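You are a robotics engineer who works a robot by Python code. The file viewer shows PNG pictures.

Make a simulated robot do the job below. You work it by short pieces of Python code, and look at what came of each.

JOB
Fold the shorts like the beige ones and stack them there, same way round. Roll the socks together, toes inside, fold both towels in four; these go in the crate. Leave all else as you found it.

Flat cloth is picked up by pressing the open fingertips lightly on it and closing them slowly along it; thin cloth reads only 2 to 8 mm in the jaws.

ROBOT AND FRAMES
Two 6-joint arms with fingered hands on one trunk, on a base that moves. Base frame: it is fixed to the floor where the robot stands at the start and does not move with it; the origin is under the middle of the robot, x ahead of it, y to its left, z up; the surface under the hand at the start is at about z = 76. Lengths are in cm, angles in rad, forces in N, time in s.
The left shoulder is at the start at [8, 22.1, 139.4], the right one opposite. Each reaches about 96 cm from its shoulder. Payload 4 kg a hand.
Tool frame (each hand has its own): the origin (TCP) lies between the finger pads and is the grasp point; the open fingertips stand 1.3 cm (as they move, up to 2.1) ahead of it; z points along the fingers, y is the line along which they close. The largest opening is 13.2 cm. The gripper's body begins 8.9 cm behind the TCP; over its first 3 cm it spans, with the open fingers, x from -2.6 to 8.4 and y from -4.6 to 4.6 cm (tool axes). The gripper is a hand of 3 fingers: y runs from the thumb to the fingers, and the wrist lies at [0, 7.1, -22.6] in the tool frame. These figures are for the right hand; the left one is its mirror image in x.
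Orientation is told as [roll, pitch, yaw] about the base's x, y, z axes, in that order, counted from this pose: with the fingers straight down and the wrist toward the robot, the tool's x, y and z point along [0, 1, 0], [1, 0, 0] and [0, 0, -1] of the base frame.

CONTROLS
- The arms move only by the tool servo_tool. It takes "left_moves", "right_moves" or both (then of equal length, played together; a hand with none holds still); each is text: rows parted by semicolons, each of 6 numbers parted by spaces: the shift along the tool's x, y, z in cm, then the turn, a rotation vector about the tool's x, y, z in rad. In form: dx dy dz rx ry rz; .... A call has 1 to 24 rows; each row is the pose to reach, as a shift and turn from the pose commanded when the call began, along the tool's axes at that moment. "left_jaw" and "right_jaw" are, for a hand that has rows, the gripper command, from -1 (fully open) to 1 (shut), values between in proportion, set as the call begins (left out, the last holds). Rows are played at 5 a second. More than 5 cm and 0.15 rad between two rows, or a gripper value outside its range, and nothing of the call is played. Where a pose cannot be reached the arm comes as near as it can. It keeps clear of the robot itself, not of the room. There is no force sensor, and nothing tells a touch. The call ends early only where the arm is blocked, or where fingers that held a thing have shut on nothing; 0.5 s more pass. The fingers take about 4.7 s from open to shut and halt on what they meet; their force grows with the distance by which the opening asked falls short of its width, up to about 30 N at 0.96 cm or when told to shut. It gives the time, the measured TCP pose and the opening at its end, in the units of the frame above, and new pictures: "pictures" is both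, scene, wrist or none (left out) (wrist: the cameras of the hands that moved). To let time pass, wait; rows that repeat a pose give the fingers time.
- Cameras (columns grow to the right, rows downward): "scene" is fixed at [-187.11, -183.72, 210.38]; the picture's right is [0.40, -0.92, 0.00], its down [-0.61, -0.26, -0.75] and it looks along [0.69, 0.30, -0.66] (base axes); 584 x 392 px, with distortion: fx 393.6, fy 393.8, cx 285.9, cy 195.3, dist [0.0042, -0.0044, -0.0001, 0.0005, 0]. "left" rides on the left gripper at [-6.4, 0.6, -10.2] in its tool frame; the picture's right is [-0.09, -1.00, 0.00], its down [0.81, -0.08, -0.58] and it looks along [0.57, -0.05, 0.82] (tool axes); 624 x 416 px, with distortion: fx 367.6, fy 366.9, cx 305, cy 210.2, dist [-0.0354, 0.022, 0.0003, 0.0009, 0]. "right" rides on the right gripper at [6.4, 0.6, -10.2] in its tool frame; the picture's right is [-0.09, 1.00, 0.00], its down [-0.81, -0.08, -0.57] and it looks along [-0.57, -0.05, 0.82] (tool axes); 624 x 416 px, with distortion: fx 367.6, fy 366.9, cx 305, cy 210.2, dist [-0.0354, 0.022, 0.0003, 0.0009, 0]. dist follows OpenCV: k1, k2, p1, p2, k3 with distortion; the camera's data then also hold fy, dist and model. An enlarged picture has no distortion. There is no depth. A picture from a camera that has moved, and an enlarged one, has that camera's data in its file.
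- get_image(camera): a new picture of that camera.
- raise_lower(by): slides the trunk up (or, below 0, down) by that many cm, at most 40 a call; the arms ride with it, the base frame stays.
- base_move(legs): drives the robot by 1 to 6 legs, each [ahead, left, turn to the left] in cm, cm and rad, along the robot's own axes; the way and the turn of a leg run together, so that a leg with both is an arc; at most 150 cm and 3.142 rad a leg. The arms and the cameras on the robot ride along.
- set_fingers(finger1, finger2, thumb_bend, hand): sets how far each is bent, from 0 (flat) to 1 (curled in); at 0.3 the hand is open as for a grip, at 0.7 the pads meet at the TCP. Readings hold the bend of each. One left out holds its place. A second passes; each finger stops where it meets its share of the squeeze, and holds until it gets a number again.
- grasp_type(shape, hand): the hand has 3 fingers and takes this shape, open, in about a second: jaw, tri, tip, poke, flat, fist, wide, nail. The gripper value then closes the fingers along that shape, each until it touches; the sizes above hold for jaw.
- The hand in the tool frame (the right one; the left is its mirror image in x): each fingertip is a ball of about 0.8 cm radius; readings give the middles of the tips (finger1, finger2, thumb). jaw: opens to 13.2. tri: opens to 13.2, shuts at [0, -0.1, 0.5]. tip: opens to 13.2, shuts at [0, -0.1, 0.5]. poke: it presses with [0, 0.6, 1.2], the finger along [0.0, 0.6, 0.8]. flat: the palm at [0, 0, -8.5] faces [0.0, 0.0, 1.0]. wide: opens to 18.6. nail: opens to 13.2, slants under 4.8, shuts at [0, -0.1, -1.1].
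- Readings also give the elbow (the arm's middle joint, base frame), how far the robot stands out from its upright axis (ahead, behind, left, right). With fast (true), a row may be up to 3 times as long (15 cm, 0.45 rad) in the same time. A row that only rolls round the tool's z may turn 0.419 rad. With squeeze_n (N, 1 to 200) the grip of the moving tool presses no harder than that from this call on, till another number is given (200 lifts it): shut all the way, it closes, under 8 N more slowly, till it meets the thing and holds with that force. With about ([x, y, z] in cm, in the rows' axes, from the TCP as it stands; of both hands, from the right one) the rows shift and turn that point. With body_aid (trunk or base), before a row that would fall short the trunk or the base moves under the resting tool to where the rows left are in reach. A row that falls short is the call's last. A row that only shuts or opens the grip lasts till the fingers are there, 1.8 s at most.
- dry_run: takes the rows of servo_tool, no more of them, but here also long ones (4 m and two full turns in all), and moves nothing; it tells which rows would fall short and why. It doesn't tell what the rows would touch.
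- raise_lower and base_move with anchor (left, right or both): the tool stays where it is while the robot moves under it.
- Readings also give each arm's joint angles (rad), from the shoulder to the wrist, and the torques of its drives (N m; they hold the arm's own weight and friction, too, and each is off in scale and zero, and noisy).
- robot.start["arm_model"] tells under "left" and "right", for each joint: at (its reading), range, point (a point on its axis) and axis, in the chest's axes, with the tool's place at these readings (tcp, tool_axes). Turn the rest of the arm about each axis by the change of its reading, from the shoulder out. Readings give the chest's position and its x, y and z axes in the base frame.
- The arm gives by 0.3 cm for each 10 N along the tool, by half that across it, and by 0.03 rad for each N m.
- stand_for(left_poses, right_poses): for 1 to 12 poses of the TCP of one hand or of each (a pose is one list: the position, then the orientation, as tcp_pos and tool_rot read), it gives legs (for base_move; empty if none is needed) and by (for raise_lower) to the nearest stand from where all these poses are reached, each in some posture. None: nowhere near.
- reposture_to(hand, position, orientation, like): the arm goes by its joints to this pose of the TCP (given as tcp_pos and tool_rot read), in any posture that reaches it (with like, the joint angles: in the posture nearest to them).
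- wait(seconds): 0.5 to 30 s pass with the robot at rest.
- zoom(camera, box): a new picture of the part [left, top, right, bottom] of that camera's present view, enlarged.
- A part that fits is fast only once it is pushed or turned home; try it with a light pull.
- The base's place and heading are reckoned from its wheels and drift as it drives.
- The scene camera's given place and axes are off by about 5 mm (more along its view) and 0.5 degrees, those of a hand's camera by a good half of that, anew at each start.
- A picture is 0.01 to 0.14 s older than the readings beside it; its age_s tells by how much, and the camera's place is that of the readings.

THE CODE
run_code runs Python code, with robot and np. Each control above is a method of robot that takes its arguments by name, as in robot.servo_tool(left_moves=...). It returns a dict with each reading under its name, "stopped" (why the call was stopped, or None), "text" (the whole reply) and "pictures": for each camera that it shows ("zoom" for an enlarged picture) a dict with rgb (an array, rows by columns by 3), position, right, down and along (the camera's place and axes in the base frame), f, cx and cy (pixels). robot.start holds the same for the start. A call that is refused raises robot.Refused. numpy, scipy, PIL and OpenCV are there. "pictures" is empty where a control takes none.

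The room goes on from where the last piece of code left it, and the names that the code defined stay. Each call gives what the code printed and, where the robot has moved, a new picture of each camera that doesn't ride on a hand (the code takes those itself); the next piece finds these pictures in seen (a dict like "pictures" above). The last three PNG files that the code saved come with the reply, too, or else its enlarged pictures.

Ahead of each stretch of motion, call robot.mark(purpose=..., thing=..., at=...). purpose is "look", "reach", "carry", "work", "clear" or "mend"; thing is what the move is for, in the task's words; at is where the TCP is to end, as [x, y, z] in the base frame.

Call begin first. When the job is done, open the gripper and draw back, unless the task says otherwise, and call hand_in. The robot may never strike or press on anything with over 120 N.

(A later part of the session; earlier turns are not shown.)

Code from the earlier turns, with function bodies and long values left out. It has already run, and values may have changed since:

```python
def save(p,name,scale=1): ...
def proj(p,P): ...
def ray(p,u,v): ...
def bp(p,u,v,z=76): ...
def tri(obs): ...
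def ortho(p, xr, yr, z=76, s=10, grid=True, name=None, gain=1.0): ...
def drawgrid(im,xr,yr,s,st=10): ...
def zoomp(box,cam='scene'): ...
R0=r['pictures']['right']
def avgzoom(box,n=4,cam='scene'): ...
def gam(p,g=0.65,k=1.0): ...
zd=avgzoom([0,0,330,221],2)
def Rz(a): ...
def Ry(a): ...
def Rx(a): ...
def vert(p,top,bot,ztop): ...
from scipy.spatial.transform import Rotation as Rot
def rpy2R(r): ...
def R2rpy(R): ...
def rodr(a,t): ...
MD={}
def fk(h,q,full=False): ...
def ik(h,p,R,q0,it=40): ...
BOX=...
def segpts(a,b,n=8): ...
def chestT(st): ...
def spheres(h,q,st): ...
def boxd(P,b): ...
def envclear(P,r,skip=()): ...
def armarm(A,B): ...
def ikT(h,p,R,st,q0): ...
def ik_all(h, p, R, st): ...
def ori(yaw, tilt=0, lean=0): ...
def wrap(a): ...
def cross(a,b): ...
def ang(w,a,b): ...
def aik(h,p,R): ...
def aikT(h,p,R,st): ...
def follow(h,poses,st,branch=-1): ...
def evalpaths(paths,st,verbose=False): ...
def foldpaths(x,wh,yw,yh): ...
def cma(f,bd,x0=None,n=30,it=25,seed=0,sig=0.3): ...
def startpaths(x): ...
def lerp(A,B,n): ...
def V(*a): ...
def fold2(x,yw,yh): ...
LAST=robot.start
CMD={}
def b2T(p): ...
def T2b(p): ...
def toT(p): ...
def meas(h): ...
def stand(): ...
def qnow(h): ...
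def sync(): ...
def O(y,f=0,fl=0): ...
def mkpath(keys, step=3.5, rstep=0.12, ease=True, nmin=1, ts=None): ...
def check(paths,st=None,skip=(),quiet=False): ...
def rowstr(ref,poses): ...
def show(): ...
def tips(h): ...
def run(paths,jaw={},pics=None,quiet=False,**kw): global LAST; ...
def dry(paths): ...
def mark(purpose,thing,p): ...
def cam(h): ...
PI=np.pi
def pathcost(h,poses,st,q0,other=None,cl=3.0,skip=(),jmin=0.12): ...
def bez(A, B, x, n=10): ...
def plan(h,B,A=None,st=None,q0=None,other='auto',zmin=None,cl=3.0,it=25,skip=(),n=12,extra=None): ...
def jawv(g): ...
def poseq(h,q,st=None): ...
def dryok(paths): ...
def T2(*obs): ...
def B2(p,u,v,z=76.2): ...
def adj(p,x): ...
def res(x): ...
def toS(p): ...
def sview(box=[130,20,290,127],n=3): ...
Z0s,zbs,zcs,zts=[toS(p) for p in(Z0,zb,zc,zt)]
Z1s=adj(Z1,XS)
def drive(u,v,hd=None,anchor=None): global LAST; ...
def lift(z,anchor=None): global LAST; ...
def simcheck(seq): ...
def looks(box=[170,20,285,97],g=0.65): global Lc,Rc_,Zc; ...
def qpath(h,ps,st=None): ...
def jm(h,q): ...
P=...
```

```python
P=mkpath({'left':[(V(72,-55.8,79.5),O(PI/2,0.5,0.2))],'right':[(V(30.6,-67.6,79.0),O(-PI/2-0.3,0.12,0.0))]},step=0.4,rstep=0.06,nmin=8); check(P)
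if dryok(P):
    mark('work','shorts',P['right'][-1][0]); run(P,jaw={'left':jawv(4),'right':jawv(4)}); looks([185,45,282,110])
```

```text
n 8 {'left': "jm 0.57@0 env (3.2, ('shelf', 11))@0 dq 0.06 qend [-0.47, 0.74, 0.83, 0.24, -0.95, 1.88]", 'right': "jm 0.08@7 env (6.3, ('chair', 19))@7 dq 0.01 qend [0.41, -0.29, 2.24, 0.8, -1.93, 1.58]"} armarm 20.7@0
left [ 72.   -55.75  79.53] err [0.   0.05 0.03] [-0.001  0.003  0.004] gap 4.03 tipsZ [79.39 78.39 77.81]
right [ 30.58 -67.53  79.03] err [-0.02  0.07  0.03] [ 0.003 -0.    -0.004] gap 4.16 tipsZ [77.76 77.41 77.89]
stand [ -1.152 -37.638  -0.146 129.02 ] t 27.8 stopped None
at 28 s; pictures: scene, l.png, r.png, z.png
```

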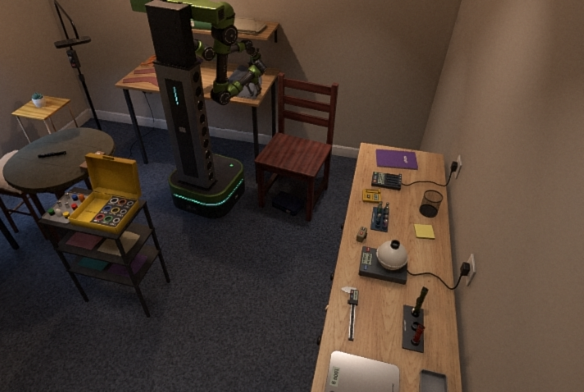

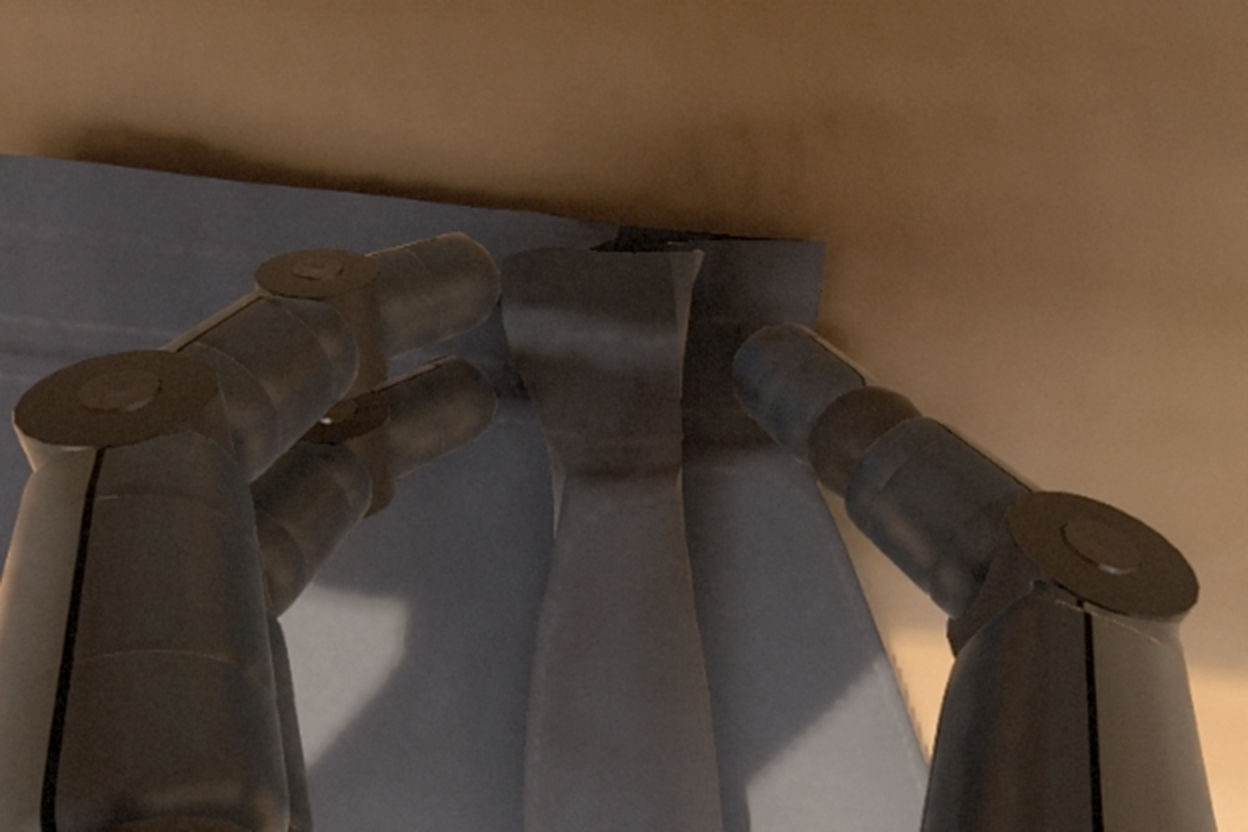

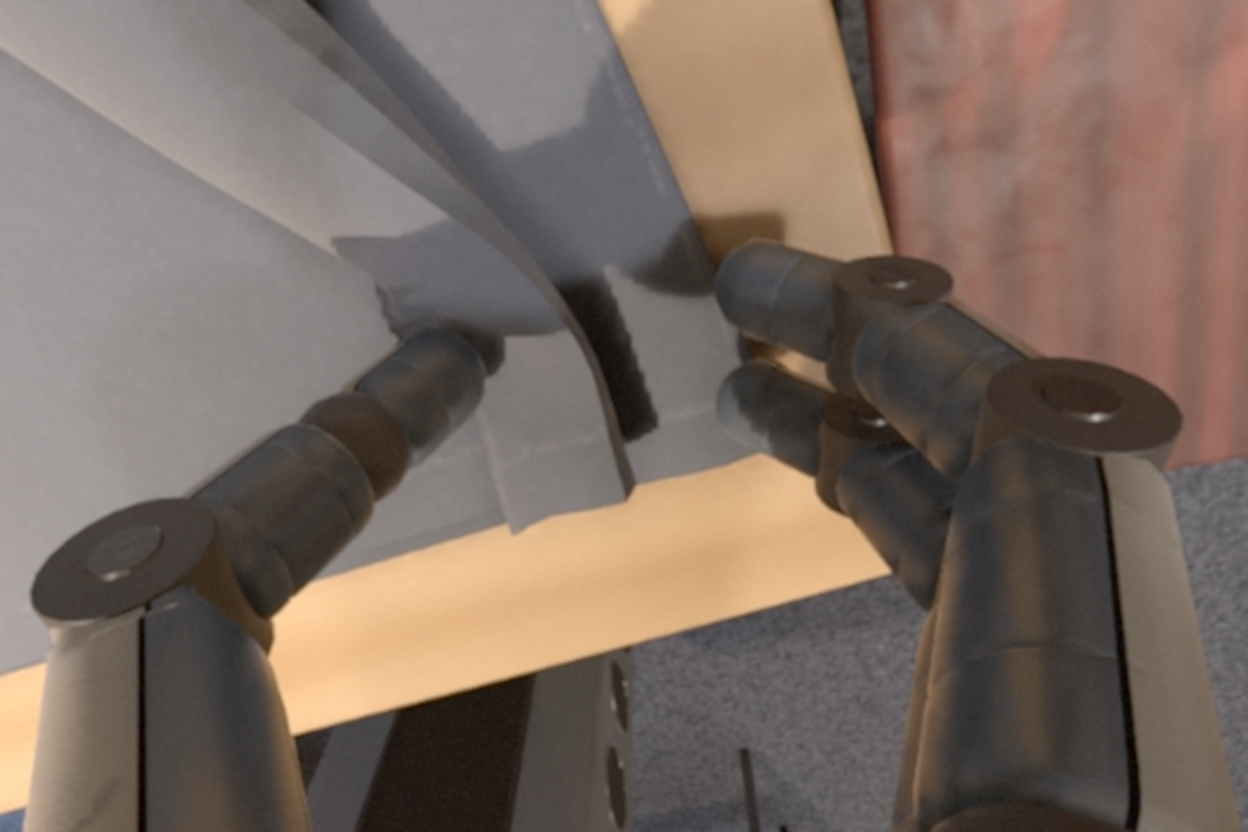

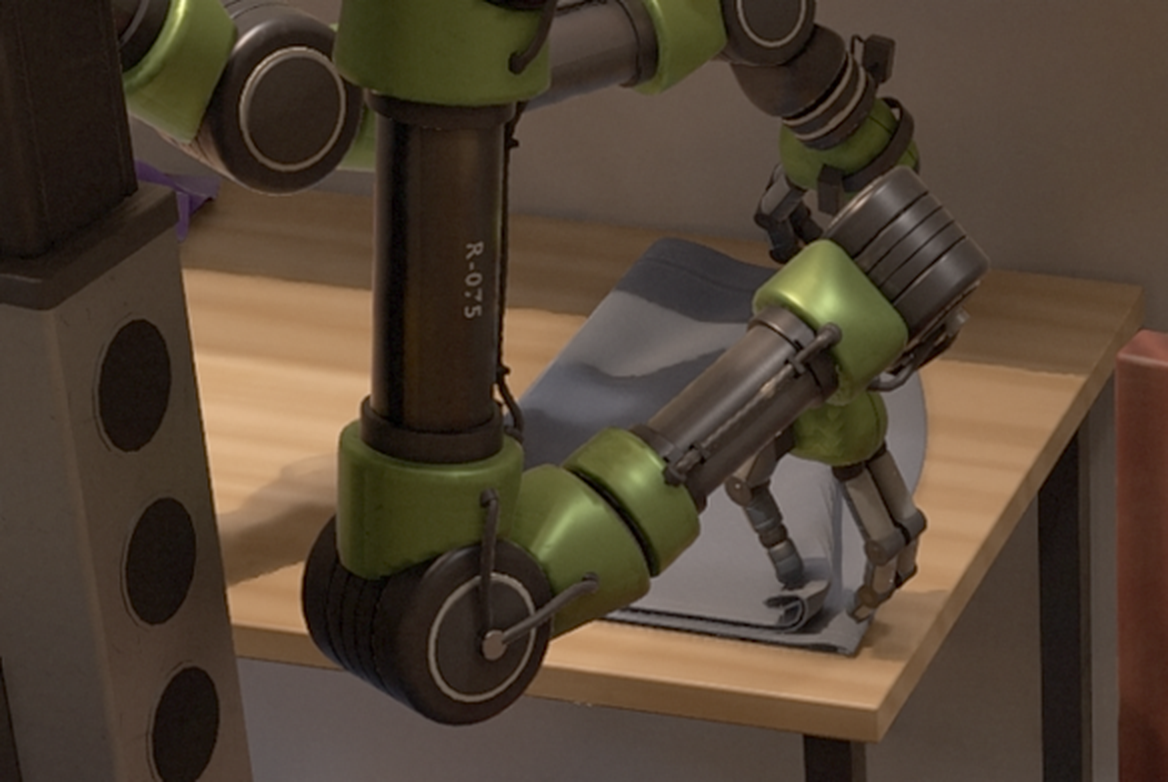

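```python
print(T2((toT(R0),775,520),(Z1s,1130,620)), [B2(toS(zd),u,v,45) for u,v in[(903,568),(985,478),(1120,620)]])
BOX['chair']=([33,-120,0],[46,-82,93])
P=mkpath({'left':[(V(71.8,-55.3,79.4),O(PI/2,0.42,-0.1)),(V(71.8,-59,79.6),O(PI/2,0.4,-0.2)),(V(71.8,-63,79.7),O(PI/2,0.4,-0.22))],
          'right':[(V(30.8,-66.8,78.9),O(-PI/2-0.25,0.12,-0.15)),(V(30.8,-70.5,79.2),O(-PI/2-0.2,0.12,-0.28)),(V(30.8,-74.3,79.3),O(-PI/2-0.2,0.12,-0.33))]},step=1.0,rstep=0.08,ts=[1,2,3]); check(P)
if dryok(P):
    mark('work','shorts',P['right'][-1][0]); run(P); looks([185,45,282,110])
```

```text
(array([ 39.54, -82.86,  68.45]), [2.75, 2.75]) [array([ -1.4, -77.1,  45. ]), array([ 34.1, -84.1,  45. ]), array([  -6.1, -121.8,   45. ])]
n 15 {'left': "jm 0.63@14 env (3.2, ('shelf', 10))@14 dq 0.08 qend [-0.43, 0.8, 0.66, 0.8, -0.75, 1.65]", 'right': "jm 0.07@14 env (5.2, ('chair', 20))@14 dq 0.04 qend [0.37, -0.27, 2.26, 0.46, -1.94, 1.36]"} armarm 24.8@0
left [ 71.81 -62.95  79.67] err [ 0.01  0.05 -0.03] [ 0.    -0.003  0.001] gap 4.03 tipsZ [78.25 77.44 79.14]
right [ 30.75 -74.28  79.27] err [-0.05  0.02 -0.03] [ 0.     0.003 -0.   ] gap 3.95 tipsZ [79.03 78.53 77.18]
stand [ -1.141 -37.63   -0.146 129.02 ] t 31.4 stopped None
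at 31 s; pictures: scene, l.png, r.png, z.png
```

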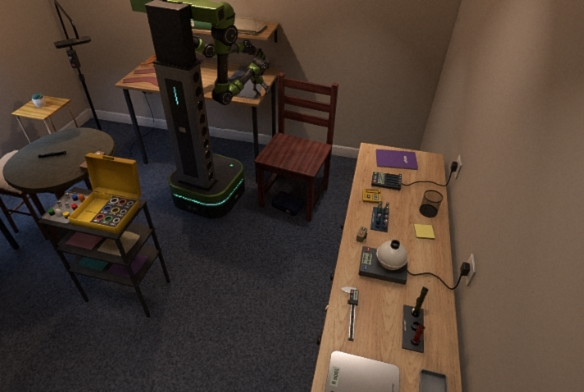

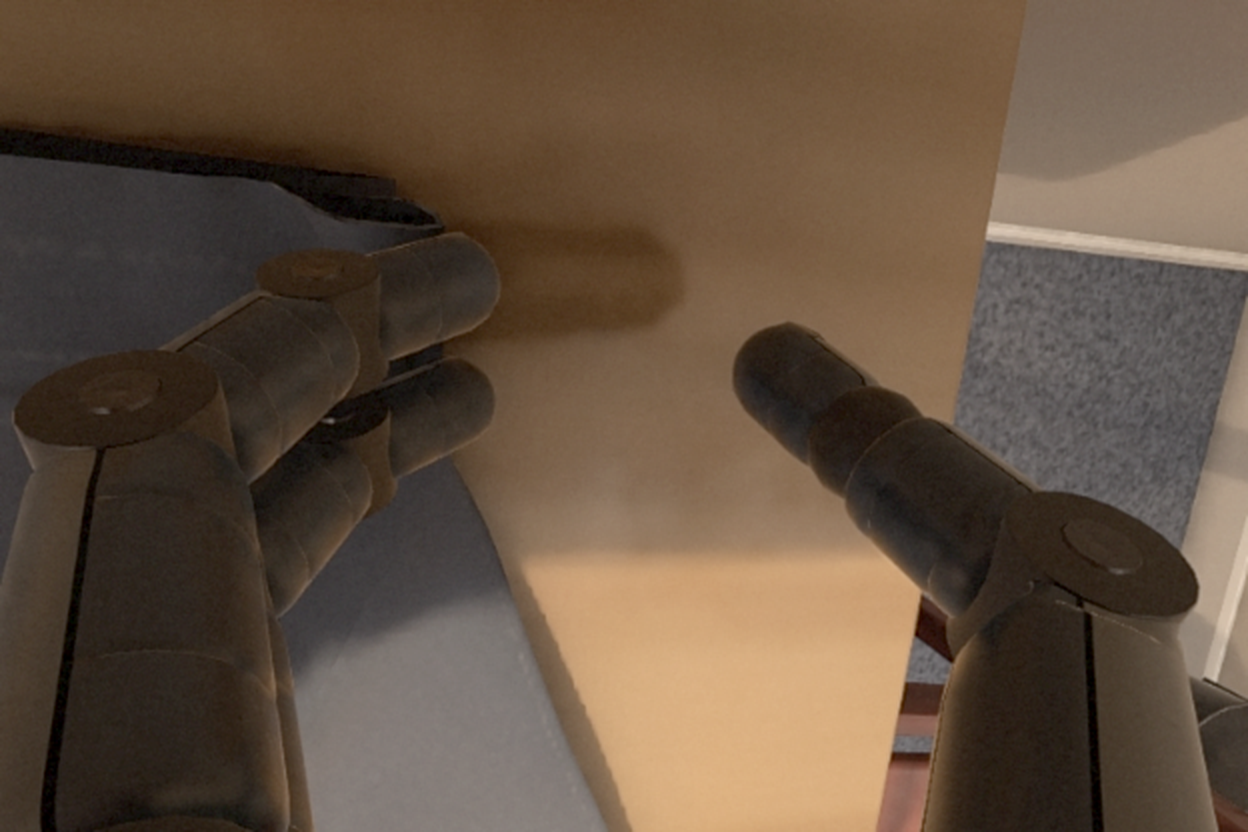

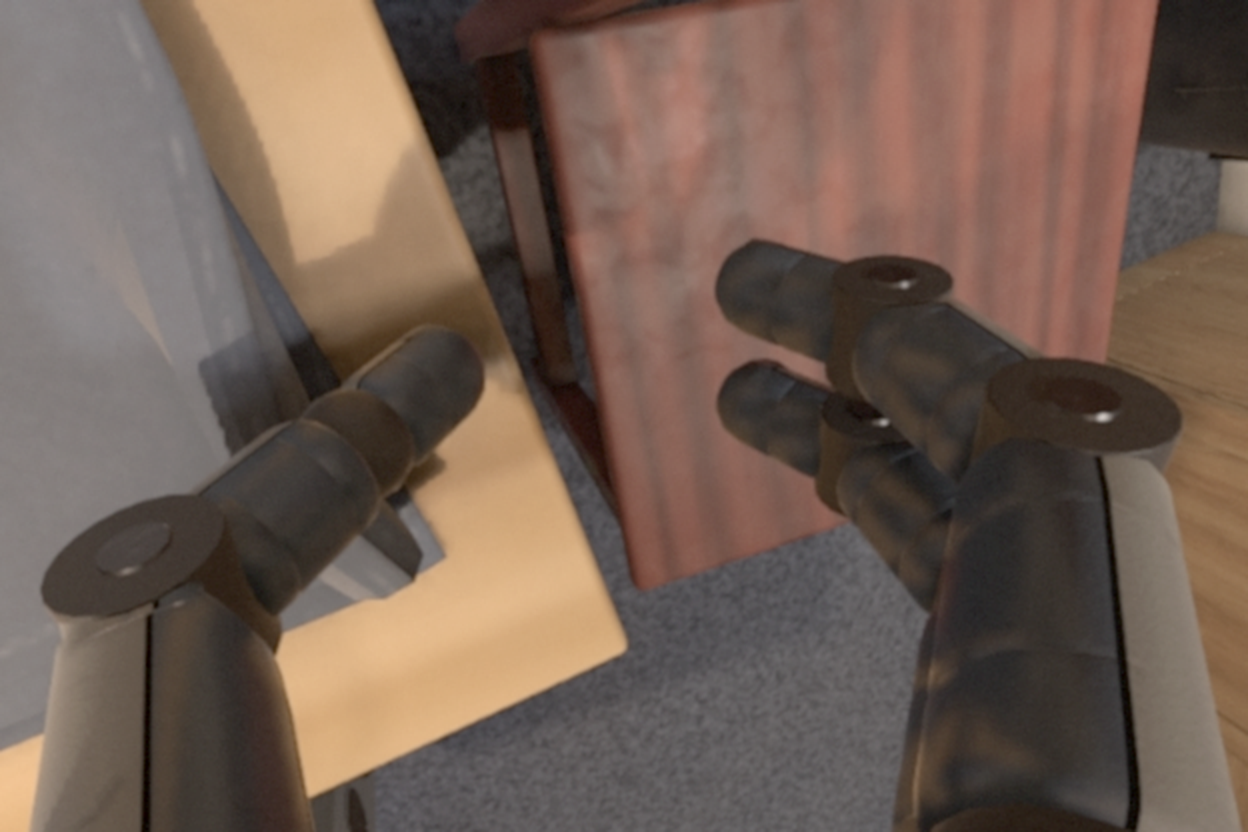

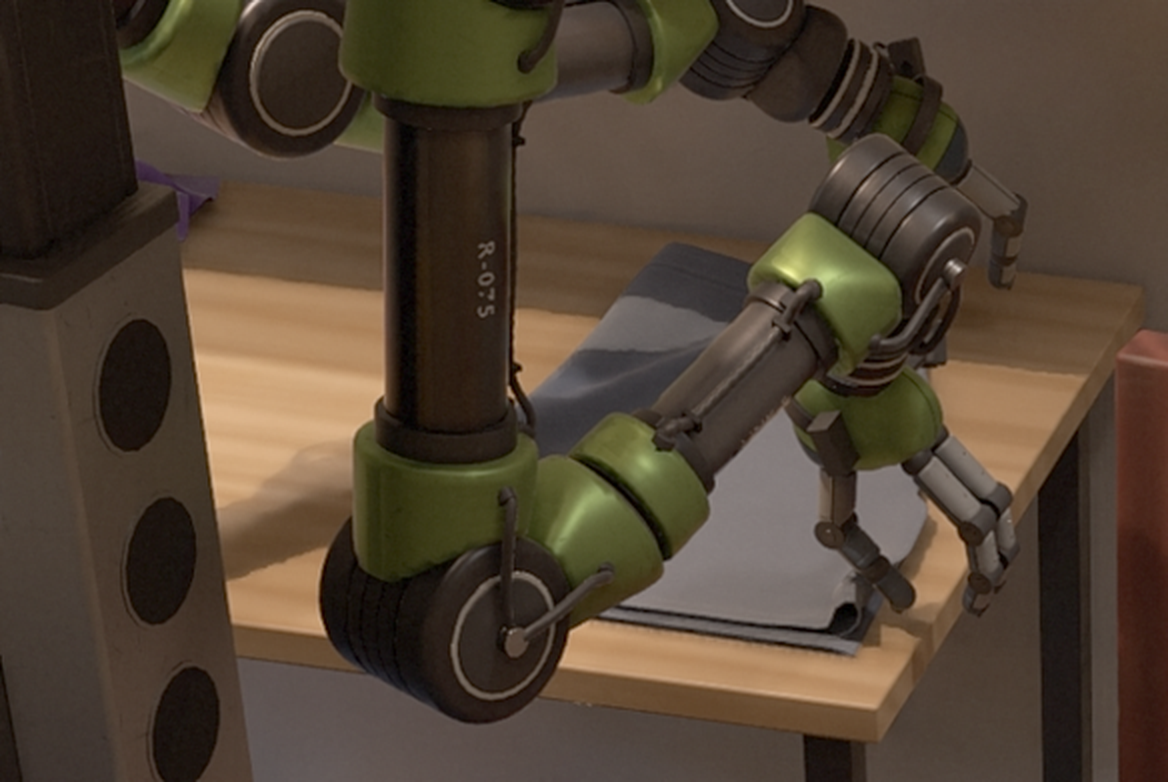

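```python
BOX['shelf']=([50.3,-72,108.9],[83,19,111.2]); BOX['wall']=([81.8,-200,0],[100,200,250]); BOX['crate']=([53.5,-30.5,111],[82,15,118])
BOX['brR']=([76,-70,100],[82,-66,109]); BOX['brR2']=([55,-70,107.5],[82,-66,109]); BOX['brL']=([76,11,100],[82,17,109]); BOX['brL2']=([55,11,107.5],[82,17,109])
print('stack',[B2(zbs,u,v,114.3) for u,v in [(78,365),(795,440),(318,160),(520,184),(780,200)]], 'bottom',B2(zbs,790,522,111),B2(zbs,95,438,111))
print(vert(zbs,(790,522),(795,440),111),'crate',B2(zcs,875,367,111),B2(zcs,185,300,111),B2(zcs,1040,106,117.8),B2(zcs,866,252,117.8),B2(zcs,163,181,117.8))
def seqcheck(h,seq,q0):
    q=np.array(q0); out=[]
    for st,ps in seq:
        J=[];E=[];Sg=[]
        for p,R in ps:
            s=aikT(h,p,R,st)
            if not s: out.append('unreach'); return out
            x=min(s,key=lambda x:np.abs(wrap(x-q)).sum()); q=q+wrap(x-q); J.append(jm(h,q)); E.append(envclear(*spheres(h,q,st))); Sg.append(abs(q[4]))
        out.append((round(min(J),2),min(E,key=lambda e:e[0]),round(float(min(Sg)),2),np.round(q,2).tolist()))
    return out
s0=stand(); s1=(s0[0],s0[1],s0[2],156)
for h,y,v0,v1 in[('left',-PI,-44,-38.5),('right',-2.9,-63,-57.5),('right',PI+0.0,-63,-57.5),('right',PI-0.2,-63,-57.5)]:
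    K=[(V(49.4,v0,77.5),O(y)),(V(42,v0,102),O(y,0.5)),(V(42,v0,129),O(y,0.5)),(V(45,v0,143),O(y,0.7)),(V(78,v1,142),O(y,0.7)),(V(54,v1,117),O(y,0.6))]
    q0=[x for x in aikT(h,*K[0],s0) if x[4]<0][0]; print(h,y,np.round(q0,2))
    for r_ in seqcheck(h,[(s0,lerp(K[0],K[1],6)),(s1,lerp(K[2],K[3],5)),(s1,lerp(K[3],K[4],6)),(s1,lerp(K[4],K[5],6))],q0): print('   ',r_)
```

```text
stack [array([ 53. , -35.8, 114.3]), array([ 53.1, -62.9, 114.3]), array([ 76.8, -36.1, 114.3]), array([ 76.4, -44.4, 114.3]), array([ 77.5, -54.4, 114.3])] bottom [ 54.2 -62.2 111. ] [ 55.1 -35.3 111. ]
(array([ 54.2, -62.2, 111. ]), array([ 54.3, -62.5, 113.9])) crate [ 53.5 -30.4 111. ] [ 52.3  13.8 111. ] [ 81.1 -30.8 117.8] [ 52.7 -31.  117.8] [ 52.5  13.8 117.8]
left -3.141592653589793 [-0.55  0.13  1.78 -0.44 -1.36 -2.47]
    (0.15, (5.7, ('shelf', 21)), 1.36, [-0.92, 0.12, 2.42, -0.95, -1.62, -2.62])
    (0.08, (23.2, ('shelf', 20)), 1.62, [-0.92, 0.42, 2.47, -1.04, -1.62, -2.93])
    (0.08, (2.9, ('wall', 21)), 1.12, [-0.28, 0.73, 1.72, -0.47, -1.12, -2.85])
    (0.15, (2.9, ('wall', 21)), 1.04, [-0.56, -0.06, 2.14, -0.81, -1.04, -2.42])
right -2.9 [-0.04  0.05  1.87  0.23 -1.26  2.8 ]
    (-0.11, (5.8, ('shelf', 21)), 1.26, [0.04, -0.08, 2.67, 0.33, -1.43, 2.83])
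    (-0.18, (23.1, ('shelf', 20)), 1.43, [0.04, 0.34, 2.74, 0.34, -1.7, 2.96])
    (-0.18, (2.9, ('wall', 21)), 1.03, [-0.17, 0.77, 1.64, 0.15, -1.03, 2.88])
    (0.11, (2.9, ('wall', 21)), 0.8, [-0.19, -0.1, 2.17, 0.15, -0.8, 2.86])
right 3.141592653589793 [-0.09  0.04  1.88  0.04 -1.23  3.08]
    (-0.12, (5.7, ('shelf', 21)), 1.23, [-0.04, -0.1, 2.68, 0.1, -1.39, 3.08])
    (-0.19, (23.2, ('shelf', 20)), 1.39, [-0.04, 0.33, 2.75, 0.11, -1.68, 3.14])
    (-0.19, (2.9, ('wall', 21)), 1.01, [-0.2, 0.77, 1.64, -0.07, -1.01, 3.19])
    (-0.26, (2.9, ('wall', 21)), 0.79, [-0.25, -0.1, 2.17, -0.13, -0.79, 3.26])
right 2.941592653589793 [-0.12  0.04  1.88 -0.12 -1.24 -2.97]
    (-0.12, (5.7, ('shelf', 21)), 1.24, [-0.1, -0.1, 2.68, -0.09, -1.4, -2.99])
    (-0.19, (23.2, ('shelf', 20)), 1.4, [-0.1, 0.33, 2.75, -0.09, -1.7, -3.01])
    (-0.19, (2.9, ('wall', 21)), 1.04, [-0.23, 0.77, 1.63, -0.24, -1.04, -2.84])
    (0.16, (2.9, ('wall', 21)), 0.83, [-0.29, -0.09, 2.17, -0.36, -0.83, -2.7])
at 31 s; pictures: none, as the robot has not moved
```

```python
def fingerpts(p,R,gap):
    g=gap/2+0.8
    return np.array([[1.2,g,0.5],[-1.2,g,0.5],[0,-g,0.5],[0,g*0.55+4.5,-4],[0,-g*0.55-4.5,-4]])@R.T+p
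def fingclear(p,R,gap,ztab=76):
    F=fingerpts(p,R,gap); r=np.array([.8,.8,.8,2,1.3]); d=99
    for k,b in BOX.items():
        if k=='table': b=(b[0],[b[1][0],b[1][1],ztab])
        d=min(d,(boxd(F,b)-r).min())
    return d
def jbez(q0,q1,x,n):
    return [q0+(q1-q0)*s+3*s*(1-s)**2*x[:6]+3*s*s*(1-s)*x[6:] for s in np.linspace(0,1,n+1)[1:]]
def goalq(h,B,st=None,q7=None,branch=-1):
    q=[x for x in aikT(h,B[0],B[1],st or stand()) if np.sign(x[4])==branch][0]
    return q
def jplan(h,B,q1=None,other='auto',gap=6,ztab=79,cl=3.0,it=40,n=16,st=None,q0=None,seed=0,sig=0.1):
    st=st or stand(); q0=qnow(h) if q0 is None else q0; q1=goalq(h,B,st) if q1 is None else q1
    if isinstance(other,str):
        o='left' if h=='right' else 'right'; other=[spheres(o,qnow(o),st)]
    A=poseq(h,q0,st); f0=fingclear(*A,gap,ztab); f1=fingclear(*B,gap,ztab); j0=jm(h,q0); j1=jm(h,q1)
    def f(x):
        c=0; pp=A[0]
        for i,q in enumerate(jbez(q0,q1,x,n)):
            S=spheres(h,q,st); p,R=poseq(h,q,st)
            c+=60*max(0,min(0.12,j0+0.04*(i+1),j1+0.04*(n-1-i))-jm(h,q))+2*max(0,cl-envclear(*S)[0])+10*max(0,0.3-abs(q[4]))
            c+=2*max(0,min(1.5,f0+0.8*(i+1),f1+0.8*(n-1-i))-fingclear(p,R,gap,ztab))
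            if other is not None: c+=2*max(0,cl+2-armarm(S,other[min(int(i*len(other)/n),len(other)-1)]))
            c+=0.04*np.linalg.norm(p-pp); pp=p
        return c+0.25*np.abs(x).sum()
    o=cma(f,[(-1.5,1.5)]*12,n=24,it=it,sig=sig,seed=seed)
    x=o[1] if o[0]<f(np.zeros(12))-0.05 else np.zeros(12); print('jplan cost',round(f(x),2))
    K=[poseq(h,q,st) for q in jbez(q0,q1,x,2*n)]
    K[-1]=B; return K
KR=plan('right',(V(49.4,-63,82.5),O(-2.92)),other=None,zmin=81)
PR=mkpath({'right':KR}); oth=[spheres('right',q,stand()) for q in qpath('right',PR['right'])]
KL=jplan('left',(V(49.4,-44,82),O(-PI)),other=oth,it=60)
P=mkpath({'left':KL,'right':KR},step=4,rstep=0.125); check(P)
print(np.round([np.r_[p,R[:,2]] for p,R in P['left']][::3],1))
```

```text
jplan cost 1.88
n 43 {'left': "jm 0.48@42 env (3.0, ('shelf', 14))@29 dq 0.12 qend [-0.55, 0.16, 1.87, -0.43, -1.47, -2.52]", 'right': "jm 0.07@0 env (4.2, ('shelf', 14))@42 dq 0.04 qend [-0.05, 0.09, 1.98, 0.21, -1.4, 2.86]"} armarm 6.9@23
[[ 71.8 -63.   79.9   0.4  -0.2  -0.9]
 [ 72.  -63.1  80.3   0.5  -0.2  -0.8]
 [ 72.3 -63.2  81.2   0.7  -0.2  -0.7]
 [ 72.4 -63.3  82.5   0.8  -0.3  -0.6]
 [ 72.1 -63.4  84.2   0.8  -0.3  -0.4]
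 [ 70.9 -63.4  86.    0.8  -0.5  -0.3]
 [ 68.7 -63.   87.3   0.8  -0.6  -0.2]
 [ 65.9 -62.   87.7   0.6  -0.7  -0.2]
 [ 62.7 -60.1  87.1   0.5  -0.8  -0.3]
 [ 59.5 -57.3  85.8   0.3  -0.8  -0.5]
 [ 56.6 -53.9  84.3   0.2  -0.7  -0.7]
 [ 54.1 -50.4  83.    0.1  -0.5  -0.8]
 [ 52.  -47.4  82.3   0.1  -0.3  -0.9]
 [ 50.5 -45.3  82.    0.   -0.2  -1. ]
 [ 49.4 -44.   82.   -0.    0.   -1. ]]
at 31 s; pictures: none, as the robot has not moved
```

```python
if dryok(P):
    mark('reach','shorts',P['left'][-1][0]); run(P,jaw={'left':jawv(7),'right':jawv(7)}); looks([185,45,282,110])
```

```text
left hand would fall short: row 16, 17, 18, 19, 20, 21, 22, 23, 24 (row 16: joint 6 at its end (1 is at the shoulder); short by 1.0 cm and 2.042 rad; another posture of the arm reaches the last pose; with body_aid the robot looks for a place from which the rows are in reach)
at 31 s; pictures: scene
```

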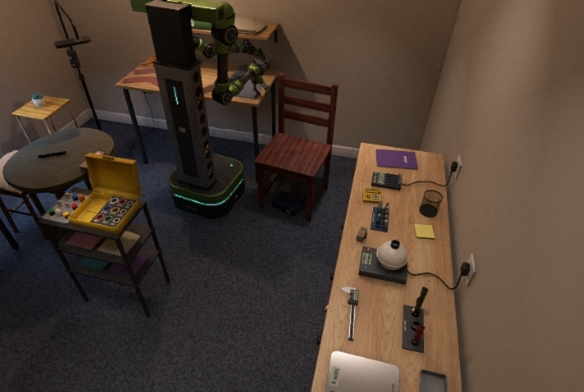

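```python
def rowstr(ref,poses):
    out=[]; prev=np.zeros(3)
    for p,R in poses:
        w=Rot.from_matrix(ref[1].T@R).as_rotvec(); a=np.linalg.norm(w)
        if a>1e-6:
            w2=w*(1-2*np.pi/a)
            if np.linalg.norm(w2-prev)<np.linalg.norm(w-prev): w=w2
        prev=w; out.append(' '.join('%.4f'%x for x in np.r_[ref[1].T@(p-ref[0]),w]))
    return '; '.join(out)
if dryok(P):
    mark('reach','shorts',P['left'][-1][0]); run(P,jaw={'left':jawv(7),'right':jawv(7)}); looks([185,45,282,110])
```

```text
left [ 49.4  -43.94  82.07] err [0.   0.06 0.07] [-0. -0. -0.] gap 6.97 tipsZ [80.76 80.73 80.91]
right [ 49.38 -62.92  82.52] err [-0.02  0.08  0.02] [-0.005  0.004 -0.002] gap 6.89 tipsZ [81.25 81.24 81.27]
stand [ -1.163 -37.576  -0.146 129.02 ] t 41.1 stopped None
at 41 s; pictures: scene, l.png, r.png, z.png
```

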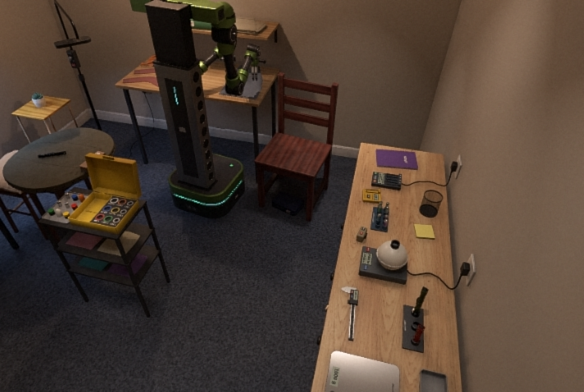

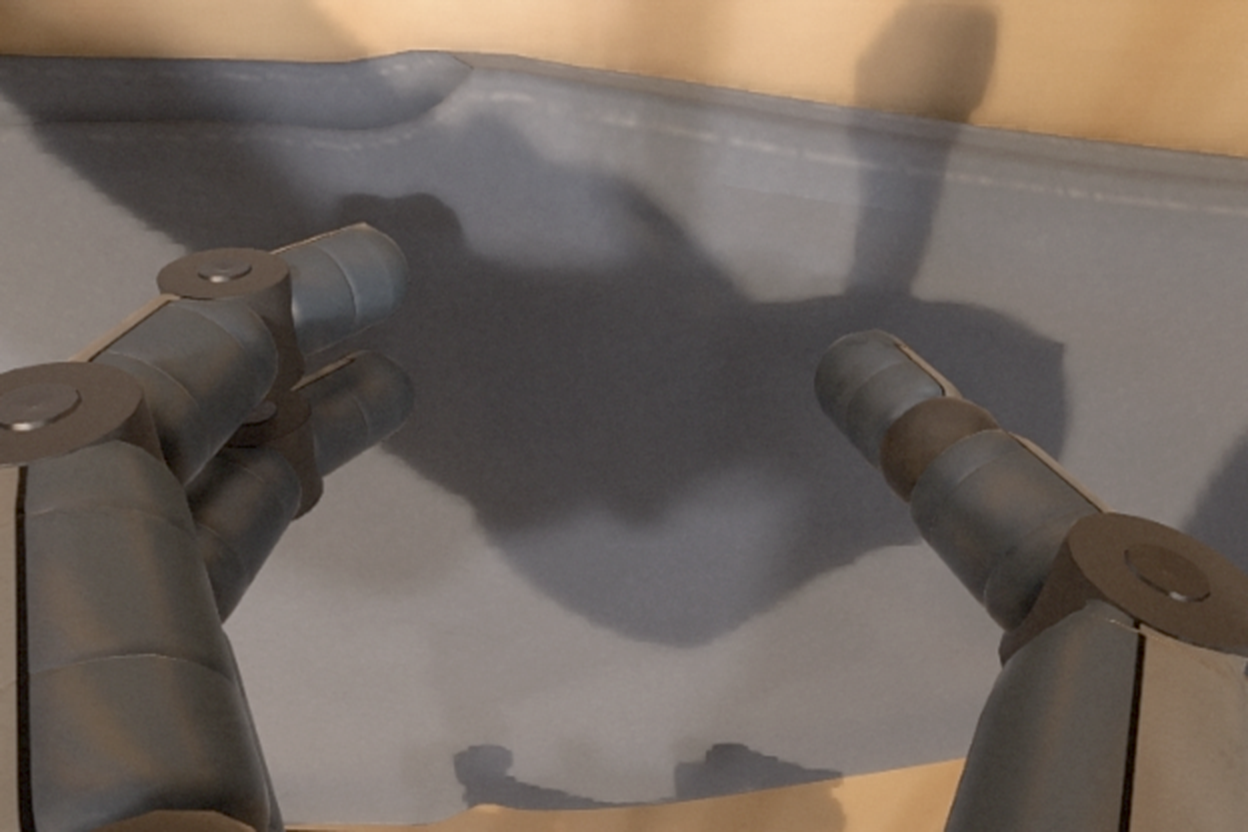

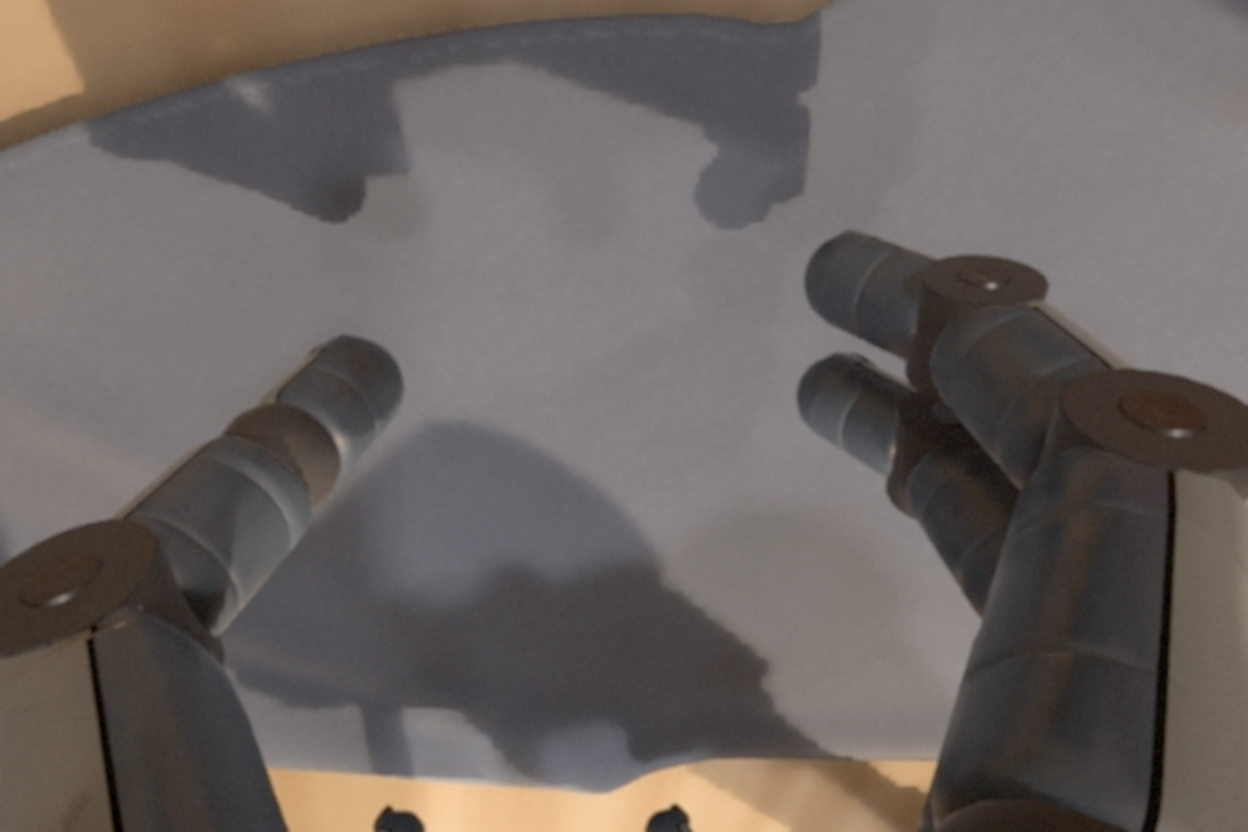

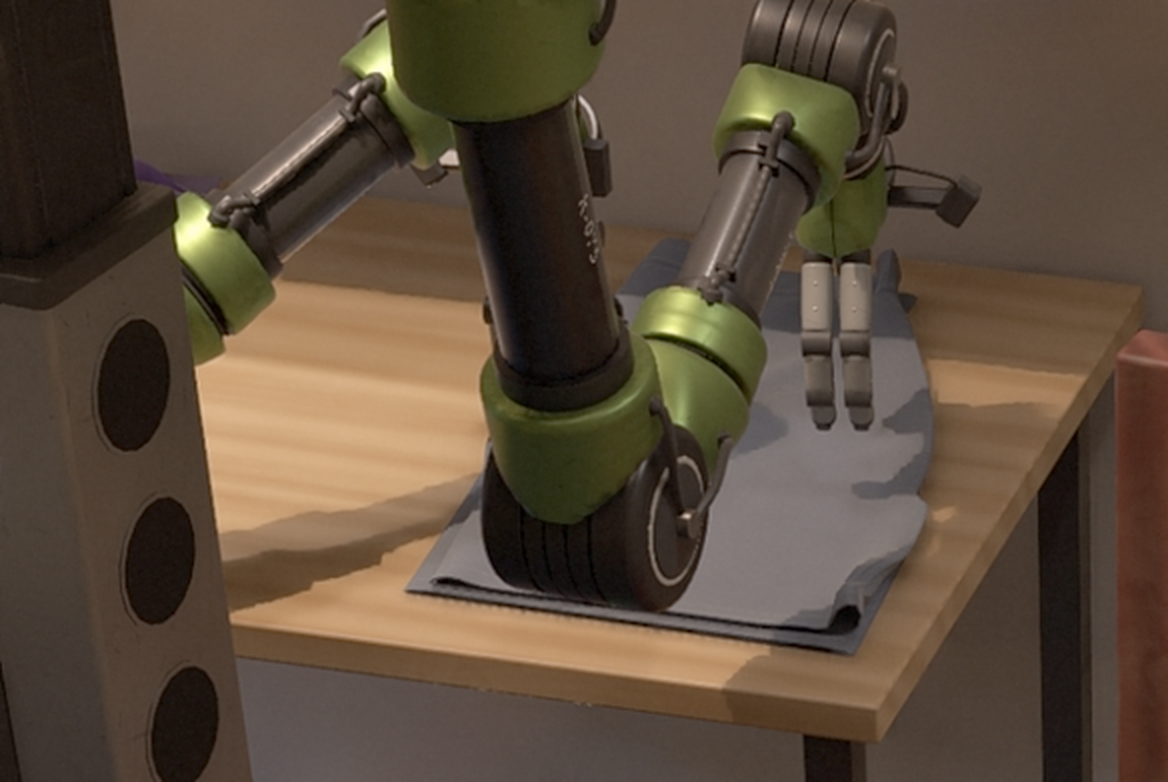

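```python
print('left edge',[B2(Lc,u,v,77) for u,v in[(0,55),(420,50),(700,83),(1240,157)]],'top inseam',B2(Lc,200,122,77))
print('right edge',[B2(Rc_,u,v,76.7) for u,v in[(0,152),(400,42),(650,13),(800,22)]],'seen from left',[B2(Lc,u,v,76.7) for u,v in[(480,805),(700,797),(960,757)]])
print('crotch',T2((Lc,420,50),(Rc_,605,792)))
print('hem corners',B2(Zc,405,591,76.2),B2(Zc,432,580,76.8),B2(Zc,852,653,76.2),B2(Zc,835,630,76.8),'waist',B2(Zc,668,238,77.7),B2(Zc,915,297,76.5))
```

```text
left edge [array([ 37.4, -40.8,  77. ]), array([ 45.4, -40. ,  77. ]), array([ 50.7, -40.1,  77. ]), array([ 62. , -40.5,  77. ])] top inseam [ 40.9 -41.7  77. ]
right edge [array([ 62.5, -63.6,  76.7]), array([ 54. , -66.7,  76.7]), array([ 49.2, -67.9,  76.7]), array([ 46.3, -68.1,  76.7])] seen from left [array([ 46.2, -68.4,  76.7]), array([ 55.2, -66.9,  76.7]), array([ 64.7, -63.1,  76.7])]
crotch (array([ 46.01, -40.  ,  77.05]), [0.6, 0.6])
hem corners [ 27.6 -41.6  76.2] [ 28.2 -43.1  76.8] [ 27.6 -69.5  76.2] [ 28.9 -68.   76.8] waist [ 76.2 -41.   77.7] [ 74.6 -58.7  76.5]
at 41 s; pictures: none, as the robot has not moved
```

```python
P=mkpath({'left':[(V(49.6,-43.6,79),O(-PI)),(V(49.6,-43.6,77.55),O(-PI))],'right':[(V(49.6,-63.5,79),O(-2.92)),(V(49.6,-63.5,77.55),O(-2.92))]},step=1.2,ts=[1,2]); check(P)
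def hold(hs,n): return {h:[CMD[h]]*n for h in hs}
def tq(): print('tq',LAST['left_joint torques'],LAST['right_joint torques'])
tq()
if dryok(P):
    mark('reach','shorts',P['left'][-1][0]); run(P); tq()
```

```text
n 6 {'left': "jm 0.49@0 env (5.0, ('shelf', 14))@0 dq 0.03 qend [-0.54, 0.12, 1.78, -0.43, -1.36, -2.48]", 'right': "jm 0.16@0 env (4.7, ('shelf', 14))@0 dq 0.04 qend [-0.03, 0.05, 1.87, 0.22, -1.26, 2.81]"} armarm 10.1@0
tq [-0.04, 11.72, -0.2, 7.24, -0.12, 0.66, -0.08] [-0.43, 11.83, -0.34, 5.7, 0.01, 0.64, -0.05]
left [ 49.58 -43.51  77.79] err [-0.02  0.09  0.24] [-0.002  0.    -0.   ] gap 6.94 tipsZ [76.48 76.45 76.63]
right [ 49.59 -63.42  77.74] err [-0.01  0.08  0.19] [-0.003 -0.001 -0.   ] gap 6.89 tipsZ [76.44 76.44 76.51]
stand [ -1.25  -37.553  -0.146 129.04 ] t 42.8 stopped None
tq [0.4, 9.73, 0.48, 5.75, 0.09, 0.19, -0.09] [-0.79, 8.98, -0.18, 4.41, 0.06, 0.12, 0.04]
at 43 s; pictures: scene
```

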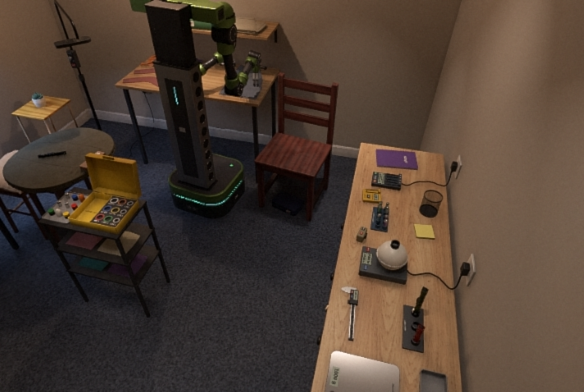

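```python
run(hold(['left','right'],13),jaw={'left':1,'right':1}); tq(); print(LAST['left_fingertips'],LAST['right_fingertips']); looks([215,55,275,95])
```

```text
left [ 49.56 -43.6   77.85] err [-0.04 -0.    0.3 ] [-0.003 -0.002 -0.001] gap 0.7 tipsZ [76.53 76.58 76.81]
right [ 49.57 -63.37  77.8 ] err [-0.03  0.13  0.25] [-0.002 -0.002 -0.   ] gap 0.62 tipsZ [76.4  76.52 76.7 ]
stand [ -1.29  -37.547  -0.146 129.03 ] t 49.6 stopped None
tq [1.71, 8.75, 0.47, 5.35, -0.42, 0.07, -0.22] [0.24, 8.61, -0.29, 4.45, -0.21, 0.41, -0.16]
[[-1.3, 0.55, 0.52], [1.27, 0.49, 0.47], [0.02, -1.63, 0.24]] [[1.2, 0.68, 0.6], [-1.24, 0.81, 0.48], [0.02, -1.33, 0.3]]
at 50 s; pictures: scene, l.png, r.png, z.png
```

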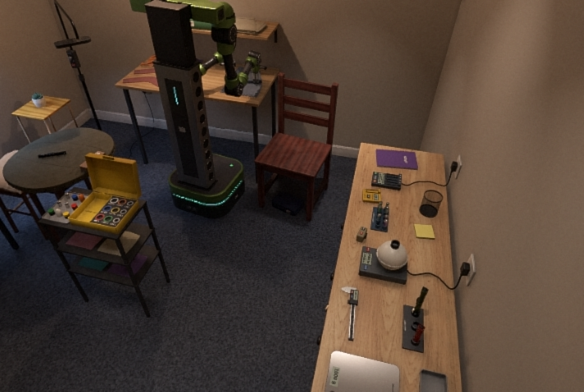

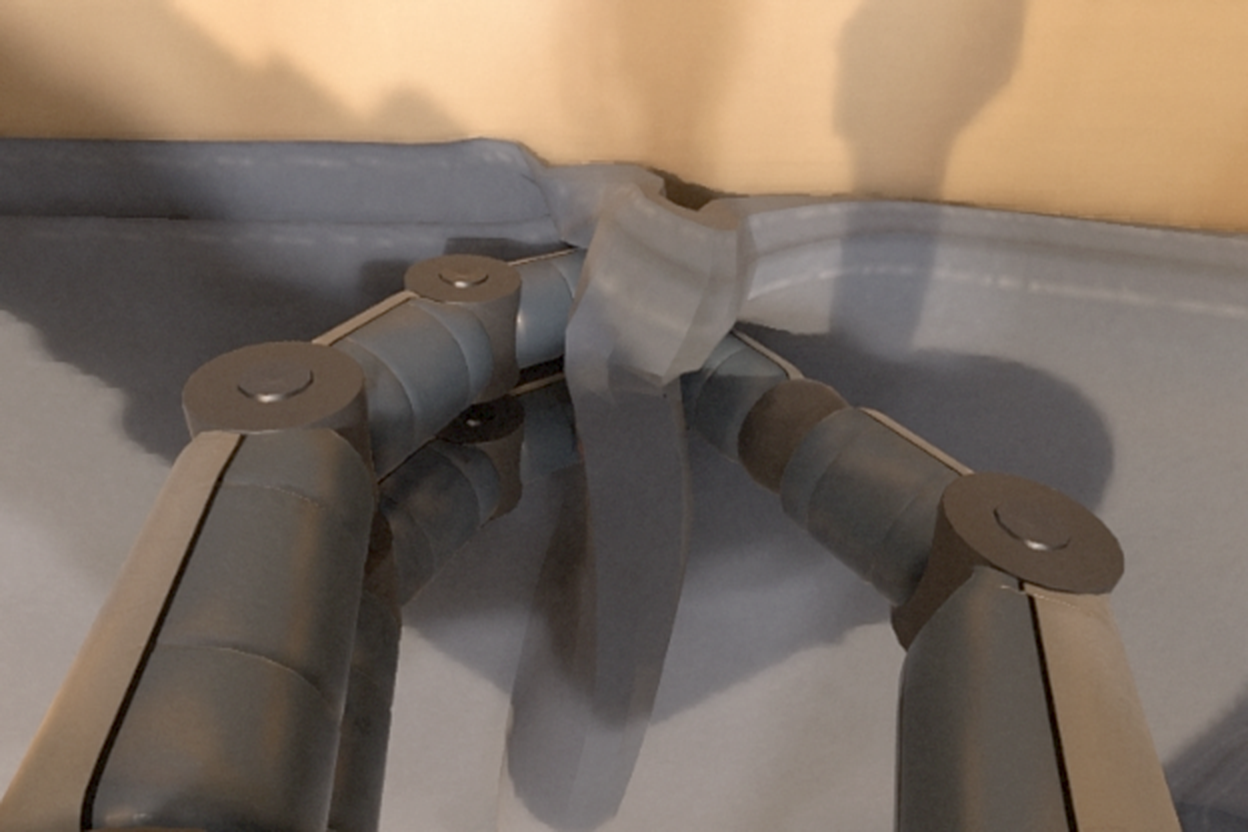

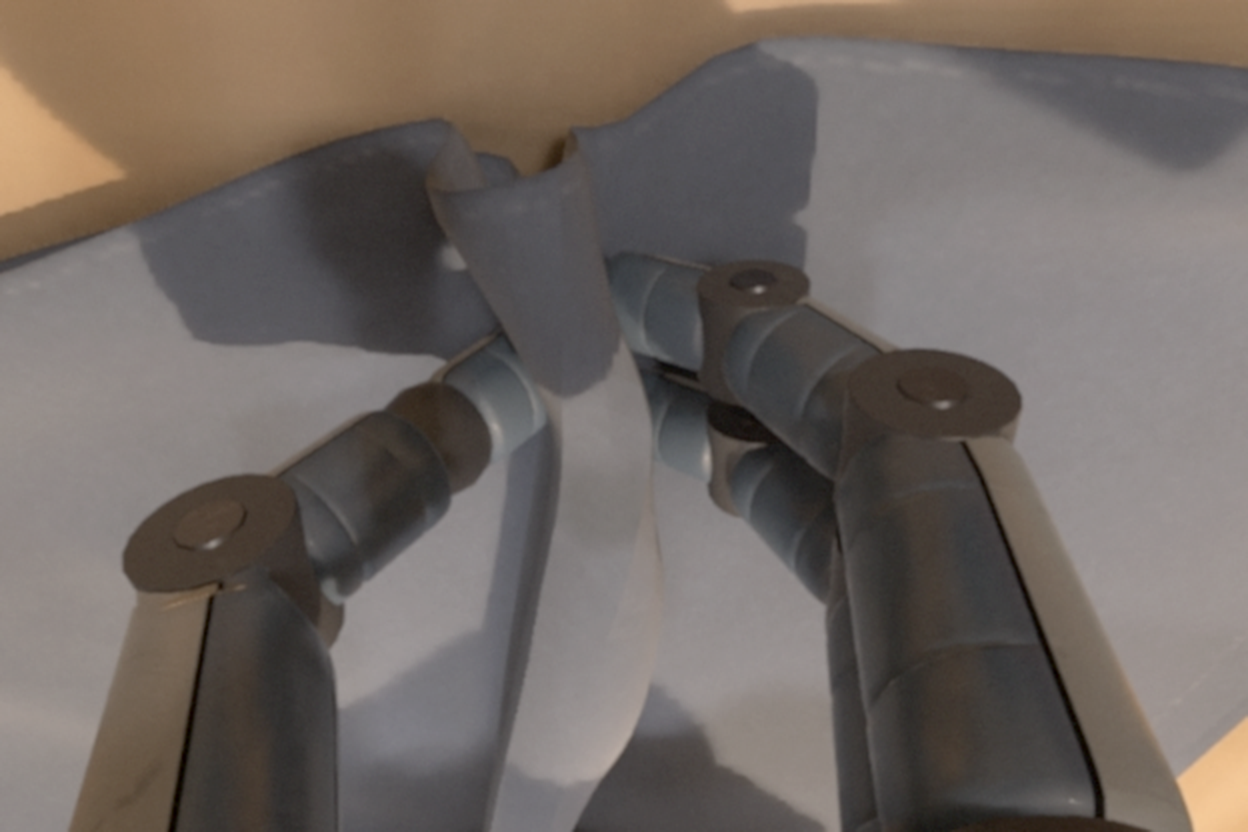

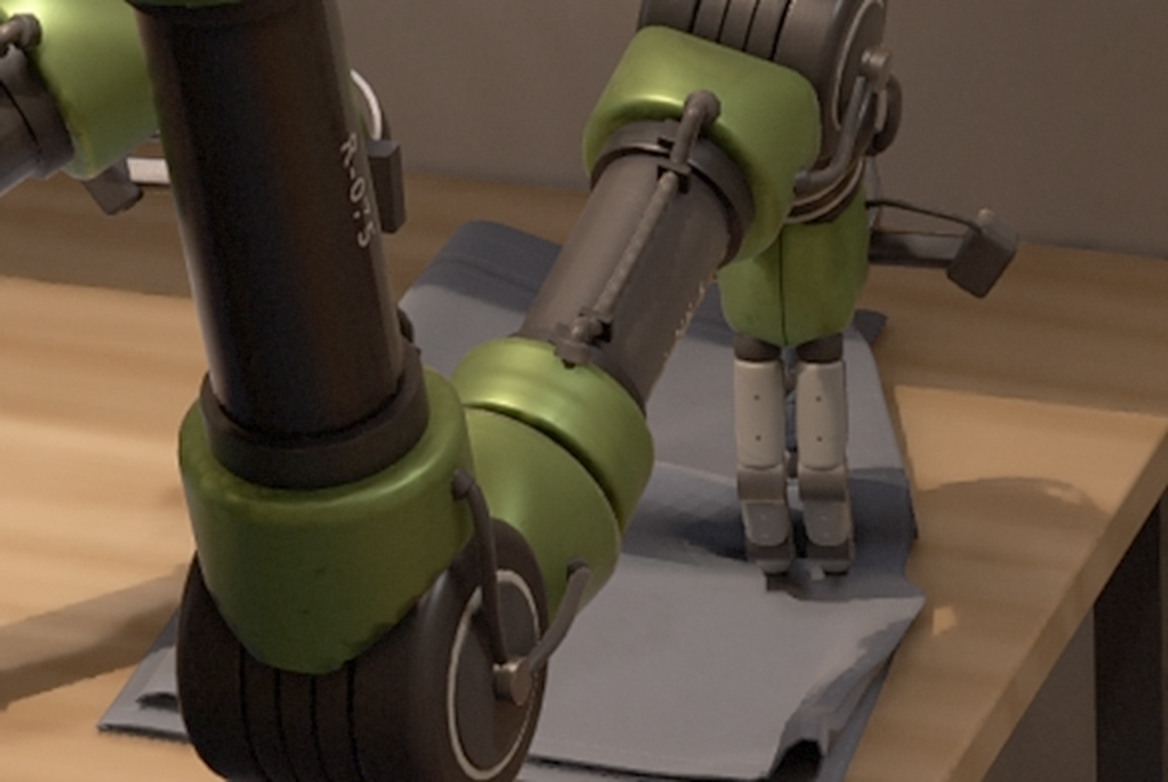

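```python
P=mkpath({'left':[(V(48.5,-43.4,84),O(-PI,0.03)),(V(45.5,-41.5,94),O(-PI,0.1)),(V(44.5,-39.3,103),O(-PI,0.15))],
          'right':[(V(48.5,-63.3,84),O(-2.92,0.03)),(V(45.5,-61.4,94),O(-2.9,0.1)),(V(44.5,-59.2,103),O(-2.88,0.15))]},step=2.2,ts=[1,2.3,3.6]); check(P)
if dryok(P):
    mark('work','shorts',P['left'][-1][0]); run(P); looks([175,15,285,89])
```

```text
n 15 {'left': "jm 0.05@14 env (1.2, ('shelf', 21))@13 dq 0.07 qend [-0.6, 0.32, 2.4, -0.58, -1.96, -2.83]", 'right': "jm 0.01@14 env (1.3, ('shelf', 21))@13 dq 0.07 qend [-0.13, 0.28, 2.46, 0.19, -1.91, 2.99]"} armarm 10.7@6
left [ 44.52 -39.24 102.98] err [ 0.02  0.06 -0.02] [-0.    -0.002 -0.005] gap 0.73 tipsZ [101.69 101.64 102.19]
right [ 44.46 -59.04 102.98] err [-0.04  0.16 -0.02] [-0.002  0.003 -0.006] gap 0.62 tipsZ [101.54 101.54 102.07]
stand [ -1.132 -37.571  -0.146 129.02 ] t 53.2 stopped None
at 56 s; pictures: scene, l.png, r.png, z.png
```

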